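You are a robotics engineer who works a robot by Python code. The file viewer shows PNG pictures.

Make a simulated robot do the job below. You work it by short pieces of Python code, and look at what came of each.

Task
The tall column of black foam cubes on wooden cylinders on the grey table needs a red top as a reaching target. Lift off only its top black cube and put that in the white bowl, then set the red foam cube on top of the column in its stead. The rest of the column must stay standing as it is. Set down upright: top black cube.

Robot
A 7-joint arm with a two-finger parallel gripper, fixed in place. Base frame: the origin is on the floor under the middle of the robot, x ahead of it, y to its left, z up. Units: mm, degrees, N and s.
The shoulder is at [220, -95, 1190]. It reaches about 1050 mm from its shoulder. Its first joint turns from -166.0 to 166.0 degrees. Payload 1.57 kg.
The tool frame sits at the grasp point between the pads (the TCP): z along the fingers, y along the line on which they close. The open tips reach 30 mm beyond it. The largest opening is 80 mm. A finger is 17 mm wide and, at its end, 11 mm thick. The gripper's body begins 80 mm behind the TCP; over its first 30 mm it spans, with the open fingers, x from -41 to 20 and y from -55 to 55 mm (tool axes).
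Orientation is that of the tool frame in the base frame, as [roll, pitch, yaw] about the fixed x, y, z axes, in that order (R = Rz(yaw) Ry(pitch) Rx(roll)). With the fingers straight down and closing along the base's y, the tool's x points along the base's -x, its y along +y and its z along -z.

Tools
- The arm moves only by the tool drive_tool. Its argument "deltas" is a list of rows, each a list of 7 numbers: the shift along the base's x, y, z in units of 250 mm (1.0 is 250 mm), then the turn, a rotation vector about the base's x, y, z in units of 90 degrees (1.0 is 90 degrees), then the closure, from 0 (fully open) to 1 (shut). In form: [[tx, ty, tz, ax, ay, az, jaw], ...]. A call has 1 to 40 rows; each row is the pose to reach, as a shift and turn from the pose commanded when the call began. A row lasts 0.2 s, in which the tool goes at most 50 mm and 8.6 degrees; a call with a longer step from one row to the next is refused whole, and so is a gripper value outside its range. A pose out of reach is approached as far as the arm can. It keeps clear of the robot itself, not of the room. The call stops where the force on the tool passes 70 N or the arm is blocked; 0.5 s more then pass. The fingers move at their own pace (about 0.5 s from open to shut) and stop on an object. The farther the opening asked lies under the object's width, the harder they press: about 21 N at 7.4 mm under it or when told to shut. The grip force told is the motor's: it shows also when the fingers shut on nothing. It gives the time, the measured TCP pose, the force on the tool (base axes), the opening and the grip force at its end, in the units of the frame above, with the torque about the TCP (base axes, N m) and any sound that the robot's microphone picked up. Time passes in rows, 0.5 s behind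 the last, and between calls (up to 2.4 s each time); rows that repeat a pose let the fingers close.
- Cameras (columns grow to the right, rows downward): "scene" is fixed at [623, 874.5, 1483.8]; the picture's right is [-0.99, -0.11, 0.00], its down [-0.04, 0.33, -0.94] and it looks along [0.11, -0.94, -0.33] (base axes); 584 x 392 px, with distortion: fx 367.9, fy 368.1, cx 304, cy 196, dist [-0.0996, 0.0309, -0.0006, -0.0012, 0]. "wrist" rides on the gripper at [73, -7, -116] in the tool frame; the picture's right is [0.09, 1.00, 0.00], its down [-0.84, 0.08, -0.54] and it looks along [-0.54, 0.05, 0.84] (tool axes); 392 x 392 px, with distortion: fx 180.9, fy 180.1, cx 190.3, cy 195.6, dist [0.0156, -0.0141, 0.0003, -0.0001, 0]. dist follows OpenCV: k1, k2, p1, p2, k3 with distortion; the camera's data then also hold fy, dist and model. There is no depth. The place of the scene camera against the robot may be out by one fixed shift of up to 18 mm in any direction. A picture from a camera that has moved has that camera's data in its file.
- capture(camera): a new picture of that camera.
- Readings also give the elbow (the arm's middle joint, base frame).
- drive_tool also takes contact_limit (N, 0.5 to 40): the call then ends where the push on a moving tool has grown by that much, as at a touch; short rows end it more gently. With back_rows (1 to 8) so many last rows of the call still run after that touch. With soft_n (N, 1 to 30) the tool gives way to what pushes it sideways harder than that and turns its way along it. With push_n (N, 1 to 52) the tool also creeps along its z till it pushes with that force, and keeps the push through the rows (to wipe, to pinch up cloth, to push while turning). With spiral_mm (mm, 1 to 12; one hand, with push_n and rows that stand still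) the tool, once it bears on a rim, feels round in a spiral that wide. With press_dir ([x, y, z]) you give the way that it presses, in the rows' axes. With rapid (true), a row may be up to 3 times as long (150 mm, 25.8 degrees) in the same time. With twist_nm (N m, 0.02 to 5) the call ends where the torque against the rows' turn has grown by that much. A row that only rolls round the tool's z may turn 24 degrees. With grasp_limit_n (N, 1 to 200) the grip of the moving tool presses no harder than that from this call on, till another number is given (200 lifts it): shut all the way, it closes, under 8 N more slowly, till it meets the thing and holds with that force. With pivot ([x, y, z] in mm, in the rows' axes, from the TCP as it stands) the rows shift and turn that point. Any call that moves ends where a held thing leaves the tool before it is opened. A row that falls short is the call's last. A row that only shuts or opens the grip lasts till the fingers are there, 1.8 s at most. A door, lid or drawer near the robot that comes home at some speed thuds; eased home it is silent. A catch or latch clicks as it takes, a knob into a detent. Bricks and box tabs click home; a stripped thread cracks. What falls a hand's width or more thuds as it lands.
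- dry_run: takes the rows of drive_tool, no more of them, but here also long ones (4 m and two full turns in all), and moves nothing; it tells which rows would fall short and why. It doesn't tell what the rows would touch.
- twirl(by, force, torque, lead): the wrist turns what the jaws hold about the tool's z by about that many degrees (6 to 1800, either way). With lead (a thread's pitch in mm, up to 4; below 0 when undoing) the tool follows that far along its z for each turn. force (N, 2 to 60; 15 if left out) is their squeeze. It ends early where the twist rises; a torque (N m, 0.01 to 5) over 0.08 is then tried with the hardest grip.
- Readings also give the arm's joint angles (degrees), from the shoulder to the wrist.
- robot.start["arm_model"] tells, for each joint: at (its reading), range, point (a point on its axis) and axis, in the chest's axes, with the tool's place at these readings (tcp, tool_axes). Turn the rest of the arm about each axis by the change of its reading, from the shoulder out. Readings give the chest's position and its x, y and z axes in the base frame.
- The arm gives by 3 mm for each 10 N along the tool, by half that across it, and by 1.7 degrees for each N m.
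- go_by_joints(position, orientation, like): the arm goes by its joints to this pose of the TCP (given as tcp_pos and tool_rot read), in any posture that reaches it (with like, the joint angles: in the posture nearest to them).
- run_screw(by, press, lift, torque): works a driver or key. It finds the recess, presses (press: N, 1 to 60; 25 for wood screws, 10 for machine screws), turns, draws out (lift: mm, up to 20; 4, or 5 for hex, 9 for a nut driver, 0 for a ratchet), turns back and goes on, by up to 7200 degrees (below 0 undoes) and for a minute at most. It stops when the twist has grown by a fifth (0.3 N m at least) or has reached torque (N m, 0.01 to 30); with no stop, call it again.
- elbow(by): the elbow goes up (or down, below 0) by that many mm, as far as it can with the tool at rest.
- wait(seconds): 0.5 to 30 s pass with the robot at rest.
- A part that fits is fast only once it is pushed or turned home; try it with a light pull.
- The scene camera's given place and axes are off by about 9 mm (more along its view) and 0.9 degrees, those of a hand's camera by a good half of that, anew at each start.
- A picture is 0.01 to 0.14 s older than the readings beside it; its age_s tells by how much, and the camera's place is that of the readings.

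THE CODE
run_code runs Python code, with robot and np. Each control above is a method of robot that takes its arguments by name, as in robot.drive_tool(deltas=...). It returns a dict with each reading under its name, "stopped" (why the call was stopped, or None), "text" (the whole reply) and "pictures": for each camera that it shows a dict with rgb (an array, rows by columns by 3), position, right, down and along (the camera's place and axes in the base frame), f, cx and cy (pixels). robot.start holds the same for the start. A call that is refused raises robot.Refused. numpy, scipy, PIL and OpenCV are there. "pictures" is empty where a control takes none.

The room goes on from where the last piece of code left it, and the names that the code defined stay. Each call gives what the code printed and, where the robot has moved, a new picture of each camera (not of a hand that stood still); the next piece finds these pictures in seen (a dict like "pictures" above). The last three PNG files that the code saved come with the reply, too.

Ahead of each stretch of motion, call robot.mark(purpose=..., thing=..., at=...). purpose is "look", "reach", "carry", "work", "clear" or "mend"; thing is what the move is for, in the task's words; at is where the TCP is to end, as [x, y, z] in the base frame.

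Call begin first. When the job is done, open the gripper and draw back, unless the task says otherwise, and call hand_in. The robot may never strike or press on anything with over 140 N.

Request:
begin()

```text
The code runs in /workdir/runs/start0.
clock: 0.0
tcp_pos: [417.3, 269.4, 1453.2]
tool_rot: [180.0, 0.0, -180.0]
ft_force: [0.0, -0.1, -0.6]
torque: [0.0, 0.0, -0.02]
opening: 79.8
finger_force: 0.1
joint angles: [-61.6, -1.3, 0.1, 89.3, -36.7, 112.4, 25.0]
elbow: [236.3, -68.4, 1623.2]
chest position: [221.1, 0.0, 1190.1]
chest axes: [[1.0, -0.0002, -0.0007], [0.0002, 1.0, 0.0001], [0.0007, -0.0001, 1.0]]
at 0 s; pictures: scene, wrist
```

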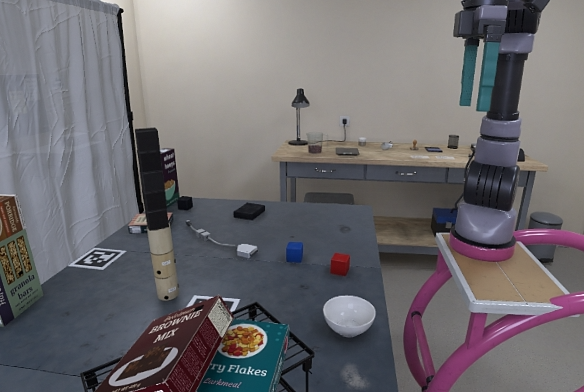

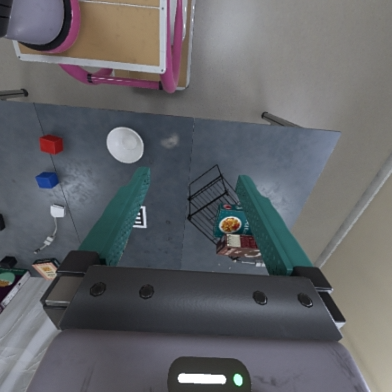

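```python
import cv2
from PIL import Image
s=robot.start
for k,v in s.items():
    if k!='pictures': print(k,v)
for k,p in s['pictures'].items():
    print(k,{a:b for a,b in p.items() if a!='rgb'})
def up(p,name,box=None,k=3):
    im=Image.fromarray(p['rgb'].astype(np.uint8))
    if box: im=im.crop(box)
    im=im.resize((im.width*k,im.height*k),Image.BICUBIC); im.save(name)
S0=s['pictures']['scene'];W0=s['pictures']['wrist']
up(S0,'s.png',k=3);up(W0,'w.png',k=3)
```

```text
stopped None
text clock: 0.0
tcp_pos: [417.3, 269.4, 1453.2]
tool_rot: [180.0, 0.0, -180.0]
ft_force: [0.0, -0.1, -0.6]
torque: [0.0, 0.0, -0.02]
opening: 79.8
finger_force: 0.1
joint angles: [-61.6, -1.3, 0.1, 89.3, -36.7, 112.4, 25.0]
elbow: [236.3, -68.4, 1623.2]
chest position: [221.1, 0.0, 1190.1]
chest axes: [[1.0, -0.0002, -0.0007], [0.0002, 1.0, 0.0001], [0.0007, -0.0001, 1.0]]
clock 0.0
tcp_pos [417.3, 269.4, 1453.2]
tool_rot [180.0, 0.0, -180.0]
ft_force [0.0, -0.1, -0.6]
torque [0.0, 0.0, -0.02]
opening 79.8
finger_force 0.1
joint angles [-61.6, -1.3, 0.1, 89.3, -36.7, 112.4, 25.0]
elbow [236.3, -68.4, 1623.2]
chest position [221.1, 0.0, 1190.1]
chest axes [[1.0, -0.0002, -0.0007], [0.0002, 1.0, 0.0001], [0.0007, -0.0001, 1.0]]
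arm_model {'at': [-61.6, -1.29, 0.14, 89.29, -36.73, 112.35, 25.0], 'range': [[-164.0, 164.0], [-84.0, 118.0], [-147.0, 147.0], [2.0, 147.0], [-164.0, 164.0], [-164.0, 164.0], [-172.0, 172.0]], 'point': [[-0.7, -94.9, -149.4], [-0.8, -94.9, 0.6], [-2.3, -97.5, 131.0], [13.4, -67.8, 436.0], [71.1, 39.5, 480.9], [195.1, 270.2, 490.2], [195.1, 270.2, 420.2]], 'axis': [[0.0007, -0.0001, -1.0], [-0.8796, 0.4757, -0.0006], [-0.0114, -0.0198, 0.9997], [-0.8808, 0.4736, -0.0007], [0.4733, 0.8802, 0.0352], [-0.3656, 0.7848, -0.5004], [0.0006, 0.0, -1.0]], 'slides': [False, False, False, False, False, False, False], 'tcp': [195.2, 270.2, 265.2], 'tool_axes': [[-1.0, 0.0002, -0.0006], [0.0002, 1.0, 0.0], [0.0006, 0.0, -1.0]]}
scene {'position': array([ 623. ,  874.5, 1483.8]), 'right': array([-0.9936, -0.1132,  0.    ]), 'down': array([-0.0372,  0.3261, -0.9446]), 'along': array([ 0.107 , -0.9385, -0.3282]), 'f': 367.9, 'cx': 304.0, 'cy': 196.0, 'fy': 368.1, 'dist': array([-0.0996,  0.0309, -0.0006, -0.0012,  0.    ]), 'model': 'radial', 'age_s': 0.024}
wrist {'position': array([ 345. ,  260.8, 1570.5]), 'right': array([-9.250e-02,  9.957e-01,  4.000e-04]), 'down': array([0.8375, 0.0775, 0.5409]), 'along': array([ 0.5385,  0.0504, -0.8411]), 'f': 180.9, 'cx': 190.3, 'cy': 195.6, 'fy': 180.1, 'dist': array([ 0.0156, -0.0141,  0.0003, -0.0001,  0.    ]), 'model': 'radial', 'age_s': 0.041}
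at 0 s; pictures: s.png, w.png
```

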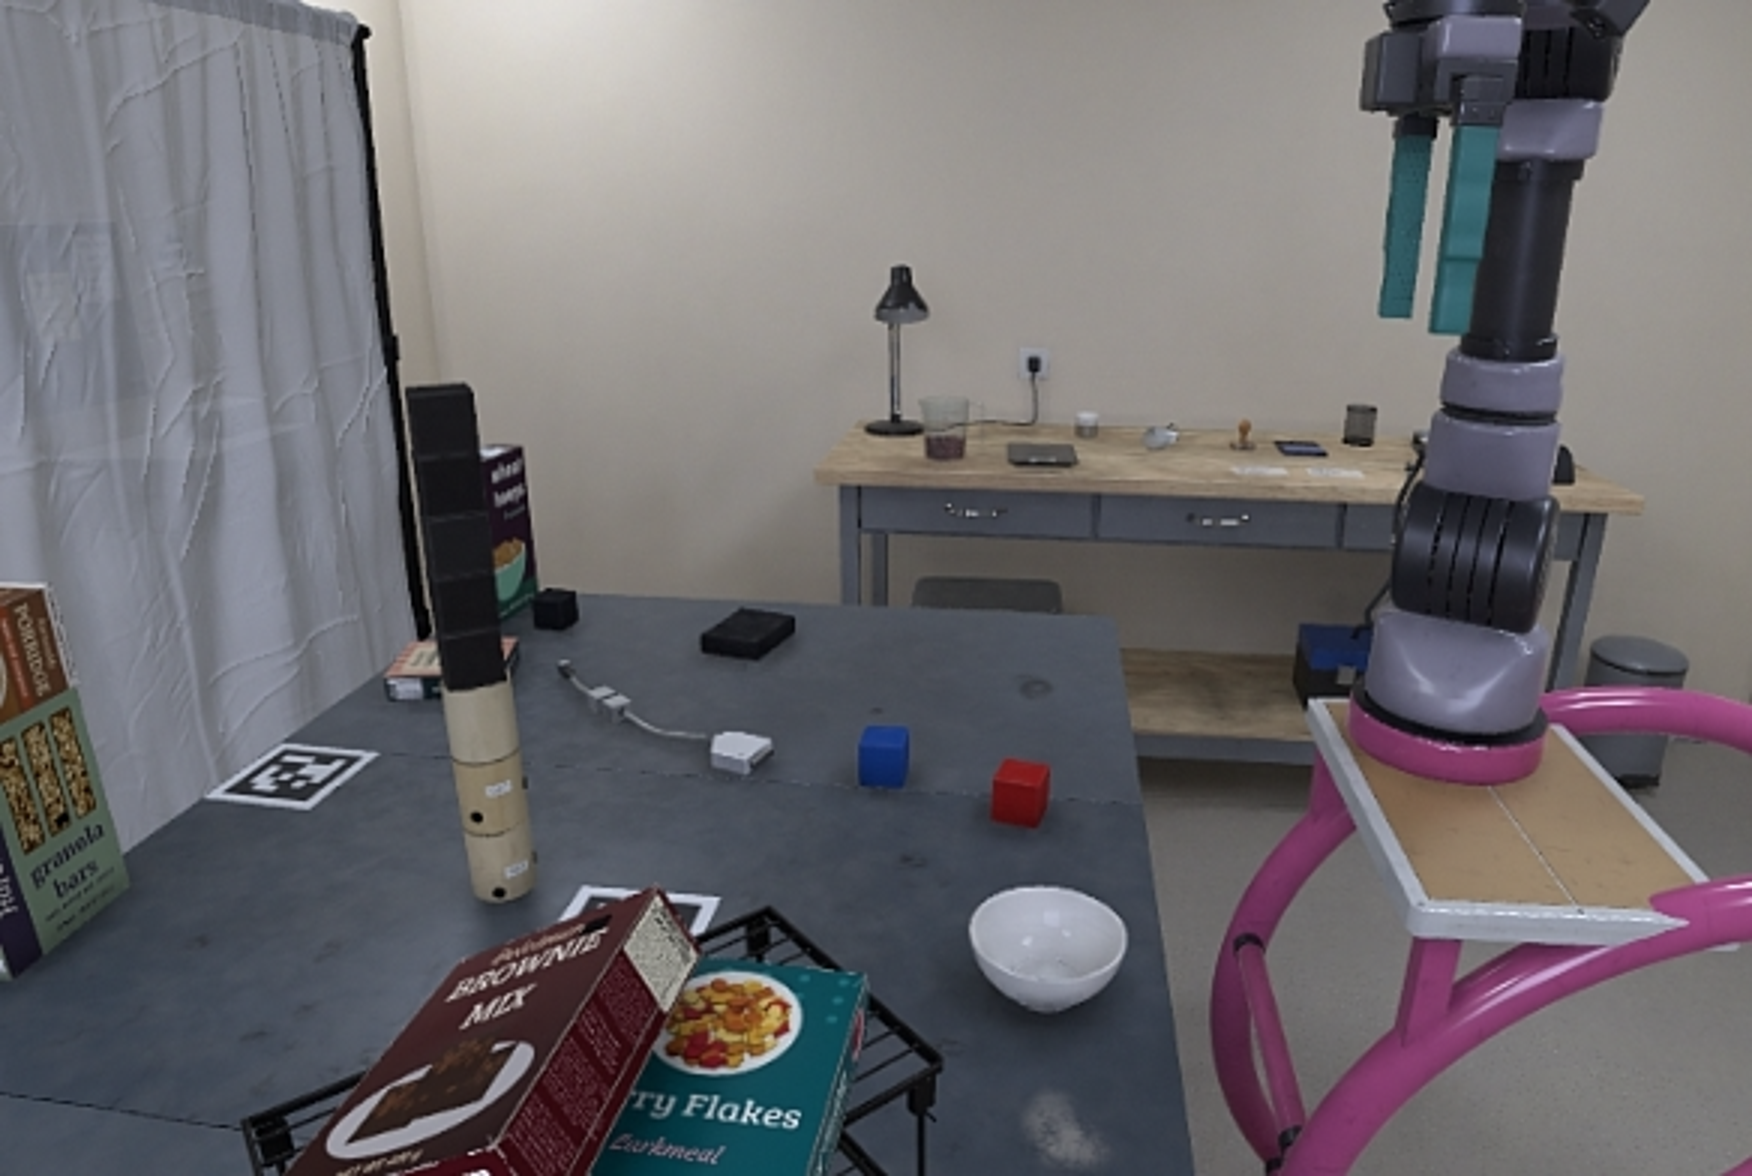

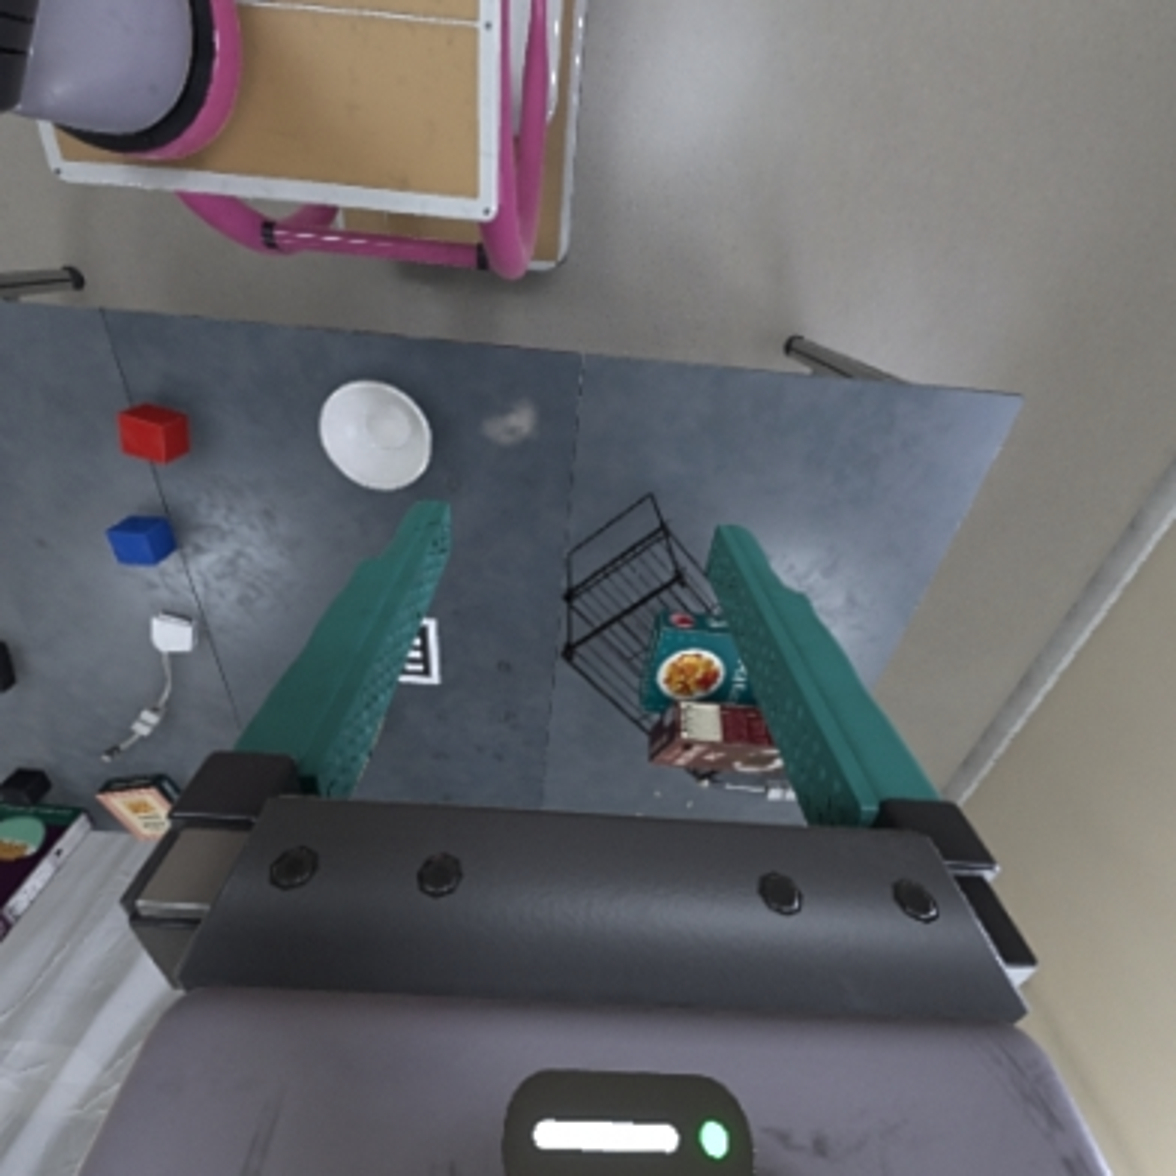

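```python
def Kof(p): return np.array([[p['f'],0,p['cx']],[0,p.get('fy',p['f']),p['cy']],[0,0,1.]])
def Rof(p): return np.array([p['right'],p['down'],p['along']],float).T
def ray(p,uv):
    n=cv2.undistortPoints(np.array([[uv]],float),Kof(p),np.array(p['dist'],float))[0,0]
    d=Rof(p)@np.array([n[0],n[1],1]); return np.array(p['position'],float),d/np.linalg.norm(d)
def proj(p,X):
    X=np.atleast_2d(np.array(X,float)); Xc=(X-p['position'])@Rof(p)
    return cv2.projectPoints(Xc,np.zeros(3),np.zeros(3),Kof(p),np.array(p['dist'],float))[0][:,0]
def tri(*obs):
    A=np.zeros((3,3));b=np.zeros(3);rs=[]
    for p,uv in obs:
        o,d=ray(p,uv);M=np.eye(3)-np.outer(d,d);A+=M;b+=M@o;rs.append((o,M))
    X=np.linalg.solve(A,b); return X.round(1),[round(np.linalg.norm(M@(X-o)),1) for o,M in rs]
def onz(p,uv,z):
    o,d=ray(p,uv); return (o+d*(z-o[2])/d[2]).round(1)
def q(u,v,k=3): return ((u+.5)/k-.5,(v+.5)/k-.5)
print('red',tri((S0,q(1020,792)),(W0,q(153,433))))
print('blue',tri((S0,q(883,757)),(W0,q(141,540))))
print('bowl rim',tri((S0,q(1048,935)),(W0,q(375,436))))
print('white',tri((S0,q(741,750)),(W0,q(173,633))))
print('stain',tri((S0,q(1060,1130)),(W0,q(512,424))))
print('seam edge',tri((S0,q(1141,802)),(W0,q(101,309))))
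print('tag',tri((S0,q(720,897)),(W0,q(437,618))))
def zoom(p,name,box,k=8,g=1.0):
    a=p['rgb'].astype(float)/255
    a=(a**g*255).astype(np.uint8)
    Image.fromarray(a).crop(box).resize(((box[2]-box[0])*k,(box[3]-box[1])*k),Image.BICUBIC).save(name)
zoom(S0,'a.png',(115,115,205,315),6,0.5)
zoom(S0,'b.png',(275,230,395,350),9,0.8)
zoom(W0,'c.png',(25,110,155,200),9,0.8)
```

```text
red (array([ 625.7, -295. ,  821.3]), [np.float64(2.0), np.float64(2.0)])
blue (array([ 801.8, -369.3,  819. ]), [np.float64(2.1), np.float64(2.1)])
bowl rim (array([592.6,  18.7, 849.4]), [np.float64(2.7), np.float64(2.7)])
white (array([ 991.4, -380.9,  811.4]), [np.float64(1.8), np.float64(1.8)])
stain (array([578.1, 195. , 790.2]), [np.float64(4.1), np.float64(4.1)])
seam edge (array([ 476.6, -330.3,  795.8]), [np.float64(2.7), np.float64(2.7)])
tag (array([864.9,  97.2, 909.7]), [np.float64(19.8), np.float64(19.8)])
at 0 s; pictures: a.png, b.png, c.png
```

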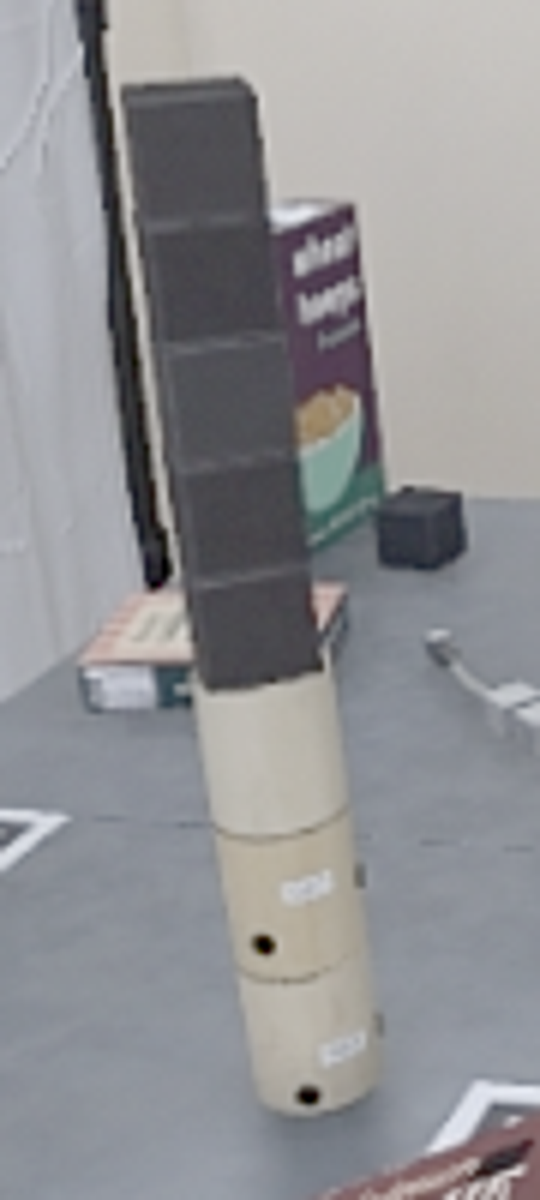

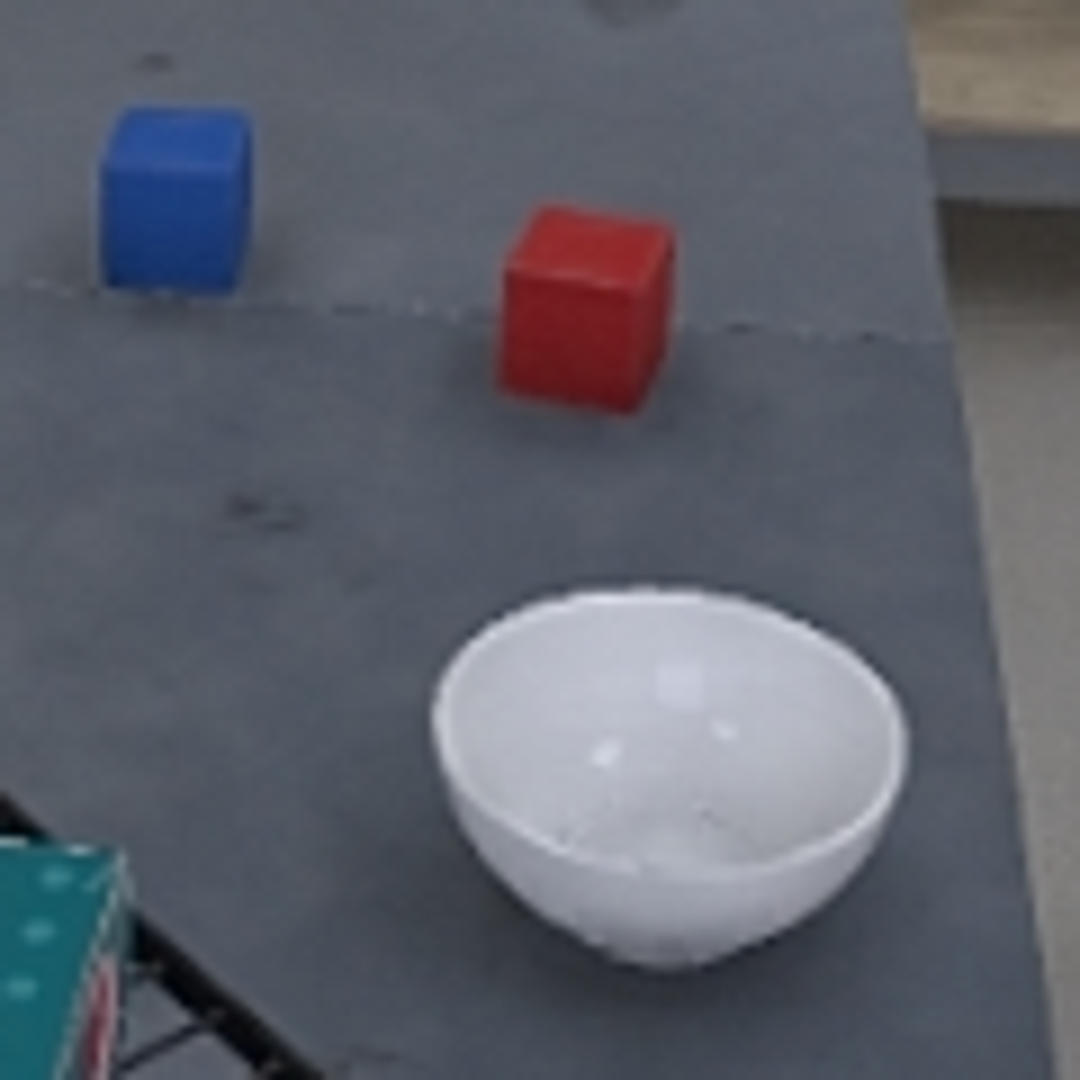

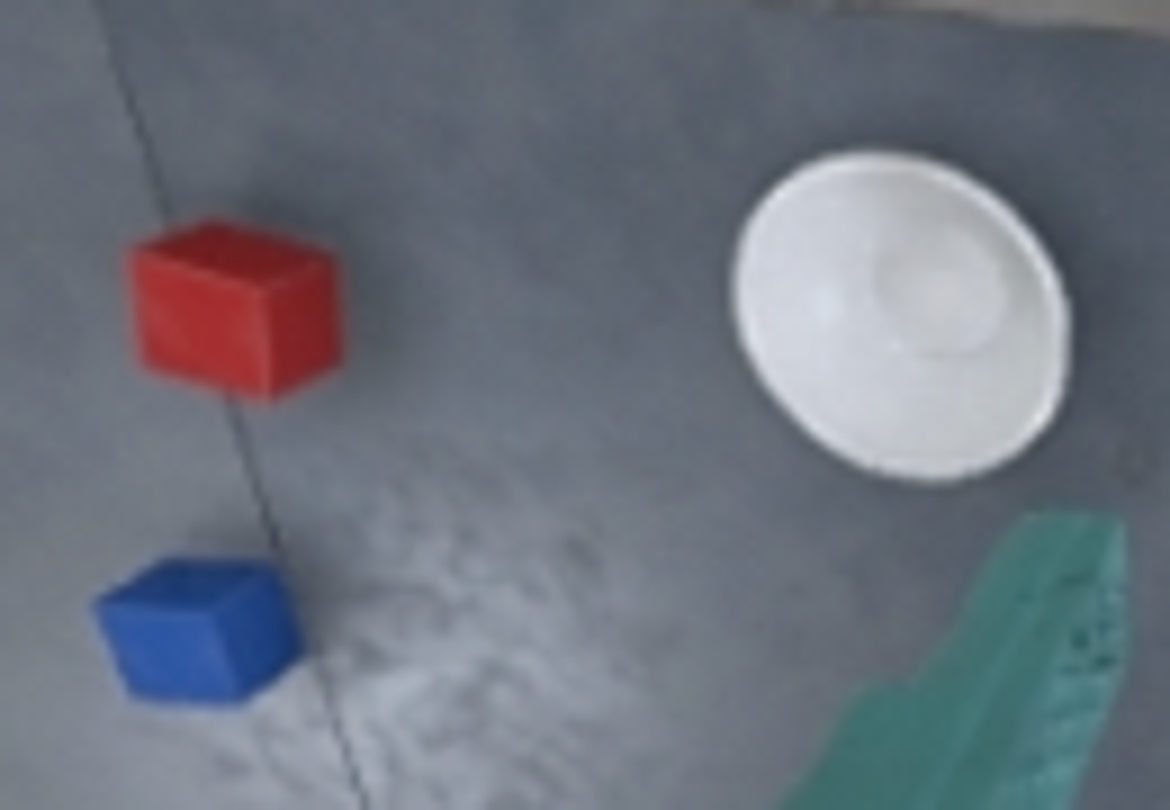

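```python
def zq(u,v,box,k): return (box[0]+(u+.5)/k-.5, box[1]+(v+.5)/k-.5)
bx=(115,115)
for zt in (785,794,803):
    print(zt,onz(S0,zq(318,1115,bx,6),zt),onz(S0,zq(257,1085,bx,6),zt),onz(S0,zq(380,1070,bx,6),zt))
f=onz(S0,zq(318,1115,bx,6),794); dirh=(f-S0['position'])[:2];dirh/=np.linalg.norm(dirh)
c=f[:2]+dirh*30;print(c,dirh)
def onplane(p,uv,P,n):
    o,d=ray(p,uv); return (o+d*((P-o)@n)/(d@n)).round(1)
n=np.r_[dirh,0];P=np.r_[c-dirh*25,0]
for uv in [(124,102),(245,95),(145,228),(262,217),(160,348),(280,335),(177,472),(298,455),(192,588),(310,567),(205,690),(320,672),(280,838),(300,982)]:
    print(uv,onplane(S0,zq(*uv,bx,6),P,n))
bx=(275,230)
for uv in [(503,268),(632,285),(675,225),(545,207)]: print(onz(S0,zq(*uv,bx,9),845))
for uv in [(500,393),(635,413)]: print(onz(S0,zq(*uv,bx,9),794))
for uv in [(432,720),(908,745),(665,588),(680,878)]: print(onz(S0,zq(*uv,bx,9),852))
bx=(25,110)
for uv in [(128,250),(265,290),(270,403),(140,362)]: print(onz(W0,zq(*uv,bx,9),845))
print(proj(W0,[[c[0],c[1],z] for z in (794,1000,1300)]))
```

```text
785 [1171.1  -55.7  785. ] [1217.4  -77.3  785. ] [1155.9 -100.9  785. ]
794 [1164.   -43.7  794. ] [1209.7  -65.   794. ] [1149.   -88.3  794. ]
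803 [1157.   -31.8  803. ] [1202.1  -52.8  803. ] [1142.2  -75.7  803. ]
[1179.22905289  -69.54716518] [ 0.5076351  -0.86157217]
(124, 102) [1183.2  -38.2 1329.7]
(245, 95) [1138.4  -64.6 1328.8]
(145, 228) [1181.8  -39.  1272. ]
(262, 217) [1137.5  -65.1 1272.1]
(160, 348) [1182.5  -38.6 1215.4]
(280, 335) [1136.3  -65.9 1215.4]
(177, 472) [1183.   -38.3 1154.8]
(298, 455) [1135.2  -66.5 1155.7]
(192, 588) [1183.9  -37.8 1096. ]
(310, 567) [1136.2  -65.9 1098.3]
(205, 690) [1185.   -37.1 1042.6]
(320, 672) [1137.9  -64.9 1042.8]
(280, 838) [1164.1  -49.5  956.4]
(300, 982) [1165.1  -48.9  872.5]
[ 660.5 -283.   845. ]
[ 609.7 -274.7  845. ]
[ 592.9 -326.   845. ]
[ 645.8 -335.9  845. ]
[ 659.9 -273.5  794. ]
[ 606.3 -264.   794. ]
[668.3  19.5 852. ]
[522.   17.4 852. ]
[596.7 -59.5 852. ]
[591.8  86.8 852. ]
[ 591.7 -314.5  845. ]
[ 604.4 -260.1  845. ]
[ 658.1 -273.9  845. ]
[ 643.4 -326.9  845. ]
[[122.39725667 237.70248464]
 [109.40487178 267.85786366]
 [ 78.75061987 339.64591302]]
at 0 s; pictures: none, as the robot has not moved
```

```python
from scipy.spatial.transform import Rotation as Rot, Slerp
def zoom2(p,name,box,k=8,lo=0,hi=255):
    a=np.clip((p['rgb'].astype(float)-lo)/(hi-lo),0,1)
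    Image.fromarray((a*255).astype(np.uint8)).crop(box).resize(((box[2]-box[0])*k,(box[3]-box[1])*k),Image.BICUBIC).save(name)
zoom2(S0,'a.png',(125,120,180,200),14,15,80)
def ori(yaw,pitch,up=True):
    y,t=np.radians([yaw,pitch])
    z=np.array([np.cos(t)*np.cos(y),np.cos(t)*np.sin(y),-np.sin(t)])
    x=np.array([np.sin(t)*np.cos(y),np.sin(t)*np.sin(y),np.cos(t)])*(1 if up else -1)
    return Rot.from_matrix(np.array([x,np.cross(z,x),z]).T)
Pc=np.array(s['tcp_pos']);Rc=Rot.from_euler('xyz',s['tool_rot'],degrees=True)
def row(P,R,j,P0=None,R0=None):
    P0=Pc if P0 is None else P0;R0=Rc if R0 is None else R0
    return [float(v) for v in np.r_[(np.array(P)-P0)/250,(R*R0.inv()).as_rotvec(degrees=True)/90,j]]
C=np.array([1179,-70,1308.])
for upf in (True,False):
  for pitch in (20,25,30,35):
    R=ori(28,pitch,upf);z=R.as_matrix()[:,2]
    r=robot.dry_run(deltas=[row(C-z*150,R,0),row(C-z*10,R,0),row(C-z*10+[0,0,15],R,0)])
    print(upf,pitch,r['text'])
```

```text
True 20 every row is in reach
True 25 every row is in reach
True 30 every row is in reach
True 35 would fall short: row 2, 3 (row 2: the arm is stretched; short by 11.0 mm and 0.0 degrees; no clear posture reaches the last pose from here; it does with the tool turned by [-1.0, -24.0, -17.0] degrees about the base axes)
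False 20 every row is in reach
False 25 every row is in reach
False 30 every row is in reach
False 35 would fall short: row 2, 3 (row 2: the arm is stretched; short by 15.0 mm and 0.0 degrees; no clear posture reaches the last pose from here; it does with the tool turned by [-1.0, -24.0, -17.0] degrees about the base axes)
at 0 s; pictures: scene, wrist, a.png
```

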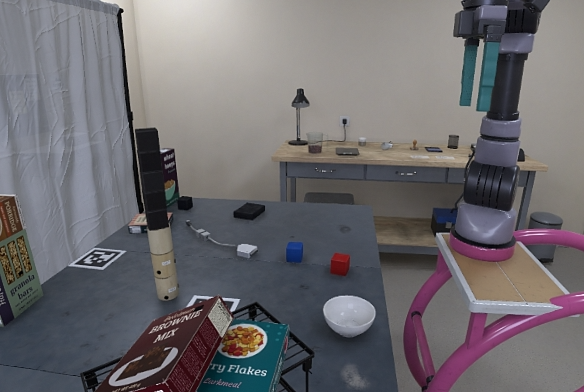

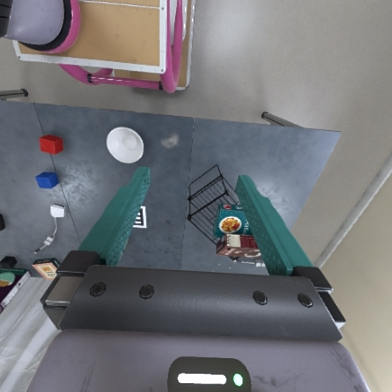

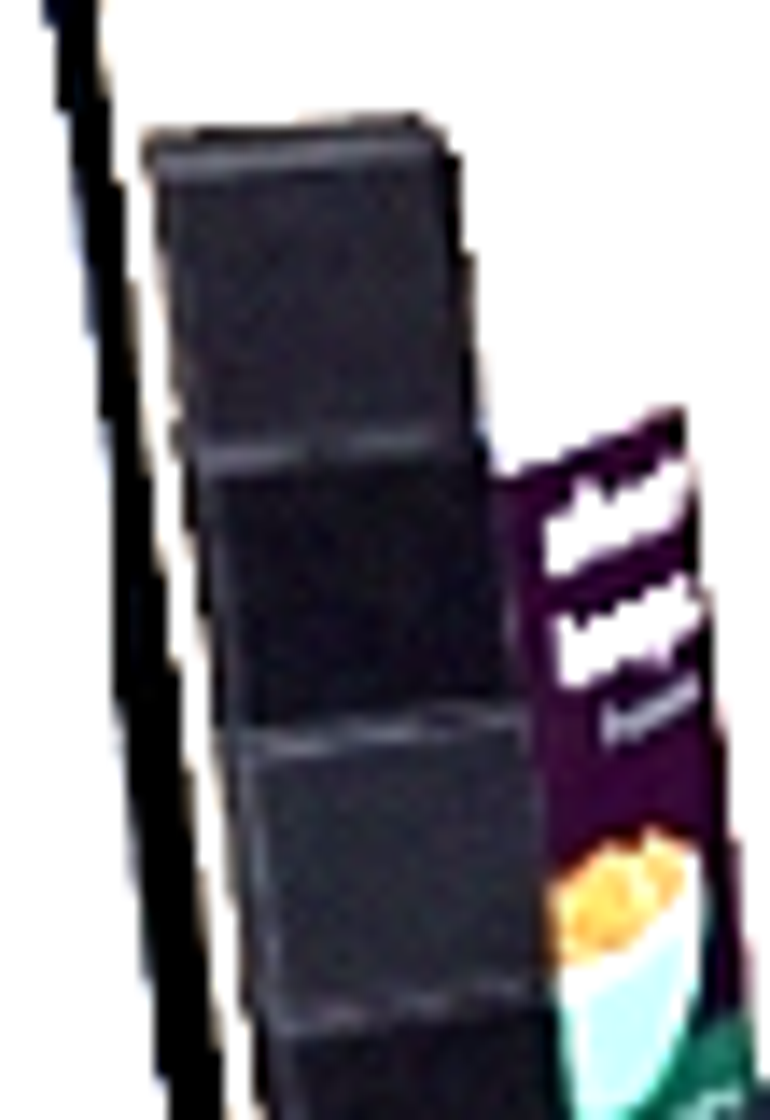

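```python
AM=s['arm_model'];CH=np.array(s['chest position'])
def fk(qd):
    T=np.eye(4);pts=[];axs=[]
    for i in range(7):
        p=np.array(AM['point'][i]);a=np.array(AM['axis'][i]);a=a/np.linalg.norm(a)
        pts.append(T[:3,:3]@p+T[:3,3]+CH);axs.append(T[:3,:3]@a)
        R=Rot.from_rotvec(a*np.radians(qd[i]-AM['at'][i])).as_matrix()
        M=np.eye(4);M[:3,:3]=R;M[:3,3]=p-R@p;T=T@M
    P=T[:3,:3]@np.array(AM['tcp'])+T[:3,3]+CH
    R=T[:3,:3]@np.array(AM['tool_axes']).T
    return P,Rot.from_matrix(R),np.array(pts),np.array(axs)
lim=np.array(AM['range'])
def ik(q0,P,R,n=30):
    qd=np.array(q0,float)
    for _ in range(n):
        p,r,pts,axs=fk(qd)
        e=np.r_[(P-p)/300,(R*r.inv()).as_rotvec()]
        if np.linalg.norm(e)<1e-4:break
        J=np.array([np.r_[np.cross(a,p-c)/300,a] for a,c in zip(axs,pts)]).T
        qd=np.clip(qd+np.degrees(J.T@np.linalg.solve(J@J.T+1e-4*np.eye(6),e)),lim[:,0],lim[:,1])
    return qd,np.linalg.norm(e)*300
def follow(q0,ways):
    qd=np.array(q0,float);P0,R0,_,_=fk(qd)
    for nm,P,R in ways:
        sl=Slerp([0,1],Rot.concatenate([R0,R]));me=0
        for t in np.linspace(0,1,25)[1:]:
            qd,e=ik(qd,P0+(P-P0)*t,sl(t));me=max(me,e)
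        pts=fk(qd)[2]
        print('  ',nm,qd.round(0),'err',round(me,1),'elbow',pts[3].round(0),'wrist',pts[5].round(0));P0,R0=P,R
B=np.array([593,19,845.]);RD=np.array([626,-297,832.])
for upf in (True,False):
  for yb,yr in ((77,77),(60,-13),(-60,-103),(-60,-13)):
    R=ori(28,27,upf);z=R.as_matrix()[:,2]
    Rb=ori(yb,27,upf);Rr=ori(yr,27,upf)
    ways=[('pre',C-z*150,R),('g',C-z*10,R),('back',C-z*150,R),('ab',B+[0,0,120],Rb),('b',B,Rb),('ab',B+[0,0,120],Rb),('ar',RD+[0,0,120],Rr),('r',RD,Rr),('ar',RD+[0,0,120],Rr),('pre',C-z*150,R),('g',C-z*10,R)]
    print(upf,yb,yr);follow(s['joint angles'],ways)
    try: print(robot.dry_run(deltas=[row(P,R_,0) for _,P,R_ in ways])['text'])
    except Exception as e: print(e)
```

```text
37. -15.  65.  58.  52.  88.] err 21.1 elbow [ 513. -121. 1514.] wrist [ 884. -227. 1478.]
   g [  0.  59. -19.  33.  54.  53. 105.] err 0.0 elbow [ 613. -109. 1381.] wrist [ 994. -168. 1415.]
would fall short: row 4, 6, 7, 8, 9, 10 (row 4: joint 4 at its end (1 is at the shoulder); short by 36.0 mm and 2.0 degrees; another posture of the arm reaches the last pose)
True -60 -103
   pre [-12.  43. -45.  65.  73.  67.  81.] err 0.0 elbow [ 535.  -60. 1492.] wrist [ 884. -227. 1478.]
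   g [ -6.  63. -45.  33.  75.  61. 101.] err 0.0 elbow [ 620.  -81. 1366.] wrist [ 994. -168. 1415.]
   back [-12.  43. -45.  65.  73.  67.  81.] err 0.0 elbow [ 535.  -60. 1491.] wrist [ 884. -227. 1478.]
   ab [-91.  67. -51. 131. 164. -31. 143.] err 0.0 elbow [ 243.  316. 1337.] wrist [ 493.  193. 1067.]
   b [-86.  80. -41. 123. 164. -27. 153.] err 0.0 elbow [ 274.  336. 1233.] wrist [493. 193. 947.]
   ab [-90.  66. -50. 131. 160. -32. 148.] err 0.0 elbow [ 252.  312. 1346.] wrist [ 493.  193. 1067.]
   ar [-41.  69. -51. 122. 164. -33. 141.] err 0.0 elbow [ 554.  154. 1321.] wrist [ 671. -102. 1054.]
   r [-37.  82. -42. 114. 164. -31. 151.] err 0.0 elbow [ 584.  144. 1221.] wrist [ 671. -102.  934.]
   ar [-40.  68. -49. 122. 160. -34. 145.] err 0.0 elbow [ 557.  146. 1330.] wrist [ 671. -102. 1054.]
   pre [-21.  55. -75.  65.  88.  86.  78.] err 0.0 elbow [ 571.   -2. 1433.] wrist [ 884. -227. 1478.]
   g [-10.  69. -73.  33.  96.  71. 100.] err 0.0 elbow [ 630.  -61. 1338.] wrist [ 994. -168. 1415.]
every row is in reach
True -60 -13
   pre [-12.  43. -45.  65.  73.  67.  81.] err 0.0 elbow [ 535.  -60. 1492.] wrist [ 884. -227. 1478.]
   g [ -6.  63. -45.  33.  75.  61. 101.] err 0.0 elbow [ 620.  -81. 1366.] wrist [ 994. -168. 1415.]
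   back [-12.  43. -45.  65.  73.  67.  81.] err 0.0 elbow [ 535.  -60. 1491.] wrist [ 884. -227. 1478.]
   ab [-91.  67. -51. 131. 164. -31. 143.] err 0.0 elbow [ 243.  316. 1337.] wrist [ 493.  193. 1067.]
   b [-86.  80. -41. 123. 164. -27. 153.] err 0.0 elbow [ 274.  336. 1233.] wrist [493. 193. 947.]
   ab [-90.  66. -50. 131. 160. -32. 148.] err 0.0 elbow [ 252.  312. 1346.] wrist [ 493.  193. 1067.]
   ar [-39. 118. -70. 147. 138. 132.  52.] err 101.6 elbow [538. 112. 975.] wrist [ 446. -258. 1044.]
   r [-38. 116. -51. 139. 158. 118.  45.] err 22.1 elbow [539. 117. 981.] wrist [ 431. -252.  934.]
   ar [-39. 118. -70. 147. 138. 132.  52.] err 25.4 elbow [538. 112. 975.] wrist [ 446. -258. 1044.]
   pre [ -17.   80. -119.   65.  116.  115.   85.] err 19.3 elbow [ 6.360e+02 -1.000e+00  1.284e+03] wrist [ 884. -227. 1478.]
   g [ -10.   80. -112.   33.  128.   82.  105.] err 0.0 elbow [ 645.  -61. 1285.] wrist [ 994. -168. 1415.]
would fall short: row 7, 8, 9, 10 (row 7: joint 4 at its end (1 is at the shoulder); short by 222.0 mm and 36.0 degrees; another posture of the arm reaches the last pose)
False 77 77
   pre [  2.  37. -16.  65.  59.  53. -93.] err 0.0 elbow [ 514. -118. 1513.] wrist [ 884. -227. 1478.]
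   g [ -0.  59. -21.  33.  55.  53. -76.] err 0.0 elbow [ 613. -107. 1381.] wrist [ 994. -168. 1415.]
   back [  2.  37. -16.  65.  59.  53. -93.] err 0.0 elbow [ 514. -118. 1513.] wrist [ 884. -227. 1478.]
   ab [  65.   72.   55.  140.   60.   11. -172.] err 18.0 elbow [ 431. -460. 1303.] wrist [ 548. -176. 1067.]
   b [  64.   89.   46.  131.   47.    6. -172.] err 0.0 elbow [ 438. -473. 1171.] wrist [ 548. -176.  947.]
   ab [  66.   73.   56.  140.   53.    9. -165.] err 0.0 elbow [ 426. -466. 1294.] wrist [ 548. -176. 1067.]
   ar [  72.   61.   31.  107.    7.   70. -164.] err 0.0 elbow [ 363. -464. 1374.] wrist [ 581. -492. 1054.]
   r [  69.   75.   27.   99.    6.   65. -167.] err 0.0 elbow [ 389. -489. 1271.] wrist [ 581. -492.  934.]
   ar [  72.   61.   31.  107.    7.   70. -164.] err 0.0 elbow [ 363. -464. 1374.] wrist [ 581. -492. 1054.]
   pre [ 21.  37.  18.  65.  36.  40. -79.] err 0.0 elbow [ 500. -189. 1512.] wrist [ 884. -227. 1478.]
   g [  8.  58.   9.  33.  27.  46. -67.] err 0.0 elbow [ 609. -142. 1384.] wrist [ 994. -168. 1415.]
every row is in reach
False 60 -13
   pre [  2.  37. -16.  65.  59.  53. -93.] err 0.0 elbow [ 514. -118. 1513.] wrist [ 884. -227. 1478.]
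   g [ -0.  59. -21.  33.  55.  53. -76.] err 0.0 elbow [ 613. -107. 1381.] wrist [ 994. -168. 1415.]
   back [  2.  37. -16.  65.  59.  53. -93.] err 0.0 elbow [ 514. -118. 1513.] wrist [ 884. -227. 1478.]
   ab [  10.   49.   -2.  147.   90.   84. -172.] err 249.4 elbow [ 568. -159. 1447.] wrist [ 502. -157. 1065.]
   b [   6.   69.   -5.  138.   90.   95. -172.] err 318.2 elbow [ 638. -143. 1306.] wrist [ 493. -155.  947.]
   ab [  10.   49.   -2.  147.   90.   84. -172.] err 316.6 elbow [ 568. -159. 1447.] wrist [ 502. -157. 1065.]
   ar [ -28.   94.  -61.  147.  127.  132. -159.] err 259.2 elbow [ 620.   75. 1144.] wrist [ 447. -258. 1046.]
   r [ -24.  100.  -45.  139.  145.  126. -163.] err 22.1 elbow [ 619.   50. 1087.] wrist [ 431. -252.  934.]
   ar [ -28.   94.  -61.  147.  127.  132. -159.] err 25.4 elbow [ 620.   75. 1143.] wrist [ 447. -258. 1046.]
   pre [ -22.   66.  -95.   65.   99.  100. -101.] err 19.5 elbow [ 603.   16. 1369.] wrist [ 884. -227. 1478.]
   g [-11.  74. -92.  33. 111.  77. -79.] err 0.0 elbow [ 637.  -56. 1313.] wrist [ 994. -168. 1415.]
would fall short: row 4, 6, 7, 8, 9, 10 (row 4: joint 4 at its end (1 is at the shoulder); short by 35.0 mm and 2.0 degrees; another posture of the arm reaches the last pose)
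False -60 -103
   pre [  2.  37. -16.  65.  59.  53. -93.] err 0.0 elbow [ 514. -118. 1513.] wrist [ 884. -227. 1478.]
   g [ -0.  59. -21.  33.  55.  53. -76.] err 0.0 elbow [ 613. -107. 1381.] wrist [ 994. -168. 1415.]
   back [  2.  37. -16.  65.  59.  53. -93.] err 0.0 elbow [ 514. -118. 1513.] wrist [ 884. -227. 1478.]
   ab [-91.  67. -51. 131. 164. -31. -37.] err 0.0 elbow [ 243.  316. 1337.] wrist [ 493.  193. 1067.]
   b [-86.  80. -41. 123. 164. -27. -27.] err 0.0 elbow [ 274.  336. 1233.] wrist [493. 193. 947.]
   ab [-90.  66. -50. 131. 160. -32. -32.] err 0.0 elbow [ 252.  312. 1346.] wrist [ 493.  193. 1067.]
   ar [-41.  69. -51. 122. 164. -33. -39.] err 0.0 elbow [ 554.  154. 1321.] wrist [ 671. -102. 1054.]
   r [-37.  82. -42. 114. 164. -31. -29.] err 0.0 elbow [ 584.  144. 1221.] wrist [ 671. -102.  934.]
   ar [-40.  68. -49. 122. 160. -34. -35.] err 0.0 elbow [ 557.  146. 1330.] wrist [ 671. -102. 1054.]
   pre [ -21.   55.  -75.   65.   88.   86. -102.] err 0.0 elbow [ 571.   -2. 1433.] wrist [ 884. -227. 1478.]
   g [-10.  69. -73.  33.  96.  71. -80.] err 0.0 elbow [ 630.  -61. 1338.] wrist [ 994. -168. 1415.]
every row is in reach
False -60 -13
   pre [  2.  37. -16.  65.  59.  53. -93.] err 0.0 elbow [ 514. -118. 1513.] wrist [ 884. -227. 1478.]
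   g [ -0.  59. -21.  33.  55.  53. -76.] err 0.0 elbow [ 613. -107. 1381.] wrist [ 994. -168. 1415.]
   back [  2.  37. -16.  65.  59.  53. -93.] err 0.0 elbow [ 514. -118. 1513.] wrist [ 884. -227. 1478.]
   ab [-91.  67. -51. 131. 164. -31. -37.] err 0.0 elbow [ 243.  316. 1337.] wrist [ 493.  193. 1067.]
   b [-86.  80. -41. 123. 164. -27. -27.] err 0.0 elbow [ 274.  336. 1233.] wrist [493. 193. 947.]
   ab [-90.  66. -50. 131. 160. -32. -32.] err 0.0 elbow [ 252.  312. 1346.] wrist [ 493.  193. 1067.]
   ar [ -39.  118.  -70.  147.  138.  132. -128.] err 101.6 elbow [538. 112. 975.] wrist [ 446. -258. 1044.]
   r [ -38.  116.  -51.  139.  158.  118. -135.] err 22.1 elbow [539. 117. 981.] wrist [ 431. -252.  934.]
   ar [ -39.  118.  -70.  147.  138.  132. -128.] err 25.4 elbow [538. 112. 975.] wrist [ 446. -258. 1044.]
   pre [ -17.   80. -119.   65.  116.  115.  -95.] err 19.3 elbow [ 6.360e+02 -1.000e+00  1.284e+03] wrist [ 884. -227. 1478.]
   g [ -10.   80. -112.   33.  128.   82.  -75.] err 0.0 elbow [ 645.  -61. 1285.] wrist [ 994. -168. 1415.]
would fall short: row 7, 8, 9, 10 (row 7: joint 4 at its end (1 is at the shoulder); short by 217.0 mm and 33.0 degrees; another posture of the arm reaches the last pose)
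at 0 s; pictures: scene, wrist
```

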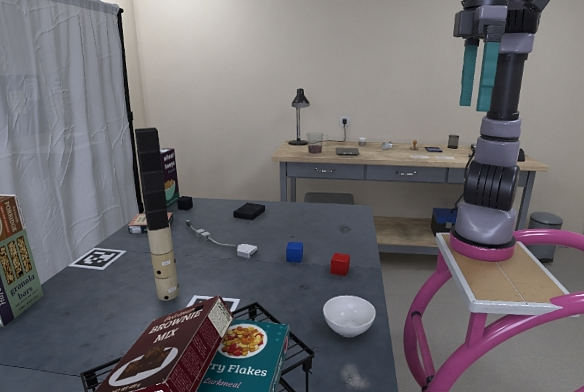

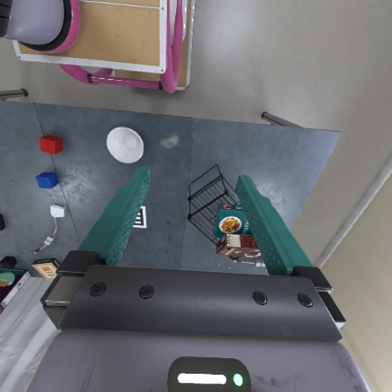

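```python
for upf in (True,):
  for yb,yr in ((77,77),(90,77)):
    R=ori(28,27,upf);z=R.as_matrix()[:,2]
    Rb=ori(yb,27,upf);Rr=ori(yr,27,upf)
    ways=[('pre',C-z*150,R),('g',C-z*10,R),('back',C-z*150,R),('ab',B+[0,0,120],Rb),('b',B,Rb),('ab',B+[0,0,120],Rb),('ar',RD+[0,0,120],Rr),('r',RD,Rr),('ar',RD+[0,0,120],Rr),('pre',C-z*150,R),('g',C-z*10,R)]
    print(upf,yb,yr);follow(s['joint angles'],ways)
    try: print(robot.dry_run(deltas=[row(P,R_,0) for _,P,R_ in ways])['text'])
    except Exception as e: print(e)
print((ori(28,27,True)*Rc.inv()).as_rotvec(degrees=True),(ori(28,27,False)*Rc.inv()).as_rotvec(degrees=True))
```

```text
True 77 77
   pre [-12.  43. -45.  65.  73.  67.  81.] err 0.0 elbow [ 535.  -60. 1492.] wrist [ 884. -227. 1478.]
   g [ -6.  63. -45.  33.  75.  61. 101.] err 0.0 elbow [ 620.  -81. 1366.] wrist [ 994. -168. 1415.]
   back [-12.  43. -45.  65.  73.  67.  81.] err 0.0 elbow [ 535.  -60. 1491.] wrist [ 884. -227. 1478.]
   ab [ -1.  49. -16. 140.  69.  90. -34.] err 0.0 elbow [ 574. -101. 1446.] wrist [ 548. -176. 1067.]
   b [  2.  68. -11. 131.  74.  91. -44.] err 0.0 elbow [ 637. -117. 1320.] wrist [ 548. -176.  947.]
   ab [ -1.  49. -16. 140.  69.  90. -34.] err 0.0 elbow [ 574. -101. 1446.] wrist [ 548. -176. 1067.]
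   ar [ 30.  58. -23. 107.  28. 106. -28.] err 0.0 elbow [ 547. -303. 1391.] wrist [ 581. -492. 1054.]
   r [ 32.  72. -21.  99.  35. 102. -31.] err 0.0 elbow [ 576. -330. 1286.] wrist [ 581. -492.  934.]
   ar [ 30.  58. -23. 107.  28. 106. -28.] err 0.0 elbow [ 547. -303. 1391.] wrist [ 581. -492. 1054.]
   pre [-16.  46. -55.  65.  78.  73.  80.] err 0.0 elbow [ 546.  -38. 1476.] wrist [ 884. -227. 1478.]
   g [ -8.  64. -55.  33.  83.  65. 100.] err 0.0 elbow [ 623.  -73. 1358.] wrist [ 994. -168. 1415.]
every row is in reach
True 90 77
   pre [-12.  43. -45.  65.  73.  67.  81.] err 0.0 elbow [ 535.  -60. 1492.] wrist [ 884. -227. 1478.]
   g [ -6.  63. -45.  33.  75.  61. 101.] err 0.0 elbow [ 620.  -81. 1366.] wrist [ 994. -168. 1415.]
   back [-12.  43. -45.  65.  73.  67.  81.] err 0.0 elbow [ 535.  -60. 1491.] wrist [ 884. -227. 1478.]
   ab [ -0.  49. -14. 133.  56.  87. -29.] err 0.0 elbow [ 574. -105. 1447.] wrist [ 593. -181. 1067.]
   b [  2.  67. -11. 125.  62.  86. -38.] err 0.0 elbow [ 634. -118. 1327.] wrist [ 593. -181.  947.]
   ab [ -0.  49. -14. 133.  56.  87. -29.] err 0.0 elbow [ 574. -105. 1447.] wrist [ 593. -181. 1067.]
   ar [ 31.  58. -22. 107.  28. 105. -27.] err 0.0 elbow [ 544. -307. 1392.] wrist [ 581. -492. 1054.]
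   r [ 32.  72. -20.  99.  35. 101. -30.] err 0.0 elbow [ 573. -333. 1287.] wrist [ 581. -492.  934.]
   ar [ 31.  58. -22. 107.  28. 105. -27.] err 0.0 elbow [ 544. -307. 1392.] wrist [ 581. -492. 1054.]
   pre [-15.  45. -53.  65.  77.  72.  80.] err 0.0 elbow [ 543.  -42. 1480.] wrist [ 884. -227. 1478.]
   g [ -8.  64. -53.  33.  81.  64. 100.] err 0.0 elbow [ 622.  -74. 1360.] wrist [ 994. -168. 1415.]
every row is in reach
[  80.92628776   20.1771897  -132.05969921] [ 15.38080312 -61.68903192  25.09918953]
at 0 s; pictures: scene, wrist
```

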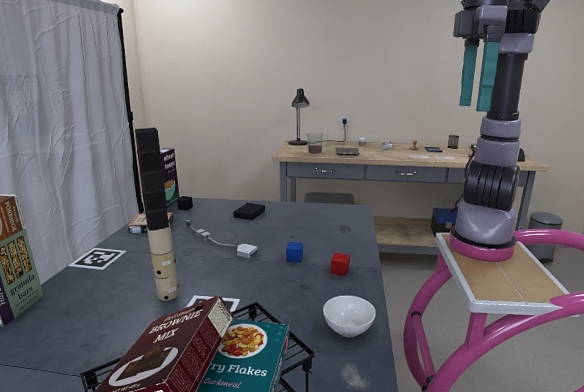

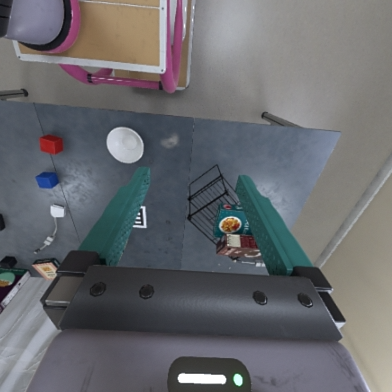

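```python
from scipy.ndimage import gaussian_filter1d
def plan(ways,j0,vmax=42,wmax=7.5,blend=0,nmin=3):
    # ways: list of (P,R,jaw); smooth eased path from the commanded pose
    Ps=[Pc]+[np.array(w[0],float) for w in ways];Rs=[Rc]+[w[1] for w in ways];Js=[j0]+[w[2] for w in ways]
    L=[max(np.linalg.norm(Ps[i+1]-Ps[i])/vmax,np.degrees((Rs[i+1]*Rs[i].inv()).magnitude())/wmax,1e-3) for i in range(len(ways))]
    T=np.r_[0,np.cumsum(L)];N=600;t=np.linspace(0,T[-1],N)
    X=np.array([np.interp(t,T,np.array(Ps)[:,k]) for k in range(3)]).T
    if blend:
        sg=blend/T[-1]*N
        Xe=np.r_[2*X[0]-X[:0:-1],X,2*X[-1]-X[-2::-1]]
        X=gaussian_filter1d(Xe,sg,axis=0)[N-1:2*N-1]
    sl=Slerp(T,Rot.concatenate(Rs))
    n=nmin
    while True:
        i=np.arange(n);v=np.minimum(1,np.minimum(i+1,n-i)/3.)
        if v.sum()>=T[-1]:break
        n+=1
    ts=np.minimum(np.cumsum(v)/v.sum()*T[-1],T[-1])
    return [(np.array([np.interp(u,t,X[:,k]) for k in range(3)]),sl(u),float(np.interp(u,T,Js))) for u in ts]
JAW=0.
def go(ways,dry=False,kw={},**k):
    global Pc,Rc,JAW,last
    pl=plan(ways,JAW,**k);rows=[row(*w) for w in pl]
    d=robot.dry_run(deltas=rows)['text']
    if dry or 'every row' not in d: print(len(rows),d);return None
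    r=robot.drive_tool(deltas=rows,**kw);last=r
    Pc,Rc,JAW=pl[-1]
    print(len(rows),'rows; stopped:',r['stopped']);print(r['text'])
    return r
R=ori(28,27);z=R.as_matrix()[:,2];P=C-z*150
robot.mark(purpose='reach',thing='top black cube',at=[float(v) for v in C-z*10])
r=go([(P,R,0)])
```

```text
23 rows; stopped: None
clock: 5.7
tcp_pos: [1058.9, -131.4, 1376.2]
tool_rot: [-180.0, -62.8, 28.1]
ft_force: [0.6, -0.7, 0.7]
torque: [-0.02, -0.01, 0.01]
opening: 79.8
finger_force: 0.0
joint angles: [-11.2, 41.6, -43.1, 65.5, 71.5, 66.0, 81.5]
elbow: [528.8, -61.0, 1494.5]
joints allow a turn about the tool's z of: [90.0, -260.0]
chest position: [221.0, -0.2, 1189.6]
chest axes: [[1.0, 0.0, -0.0011], [0.0, 1.0, 0.0006], [0.0011, -0.0006, 1.0]]
at 6 s; pictures: scene, wrist
```

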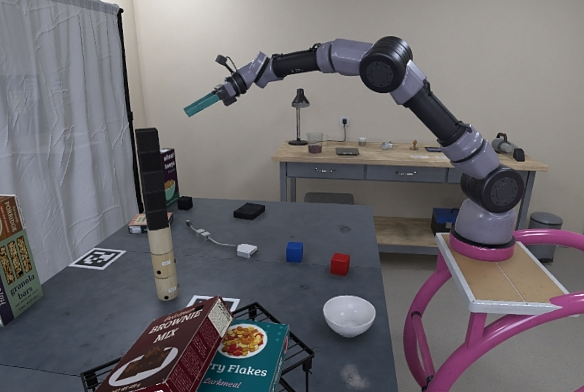

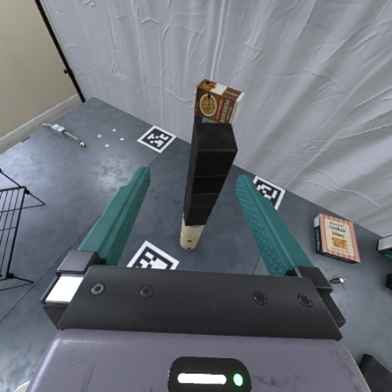

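```python
S1=seen['scene'];W1=seen['wrist'];r1=last
print({a:b for a,b in W1.items() if a!='rgb'})
zoom(W1,'a.png',(165,110,260,260),8,0.5)
zoom(S1,'b.png',(125,45,275,165),8,0.7)
up(W1,'c.png',k=3)
```

```text
{'position': array([ 994. , -159.3, 1496. ]), 'right': array([ 0.5083, -0.8573,  0.0817]), 'down': array([-0.725 , -0.4771, -0.4968]), 'along': array([ 0.4649,  0.1933, -0.864 ]), 'f': 180.9, 'cx': 190.3, 'cy': 195.6, 'fy': 180.1, 'dist': array([ 0.0156, -0.0141,  0.0003, -0.0001,  0.    ]), 'model': 'radial', 'age_s': 0.03}
at 6 s; pictures: a.png, b.png, c.png
```

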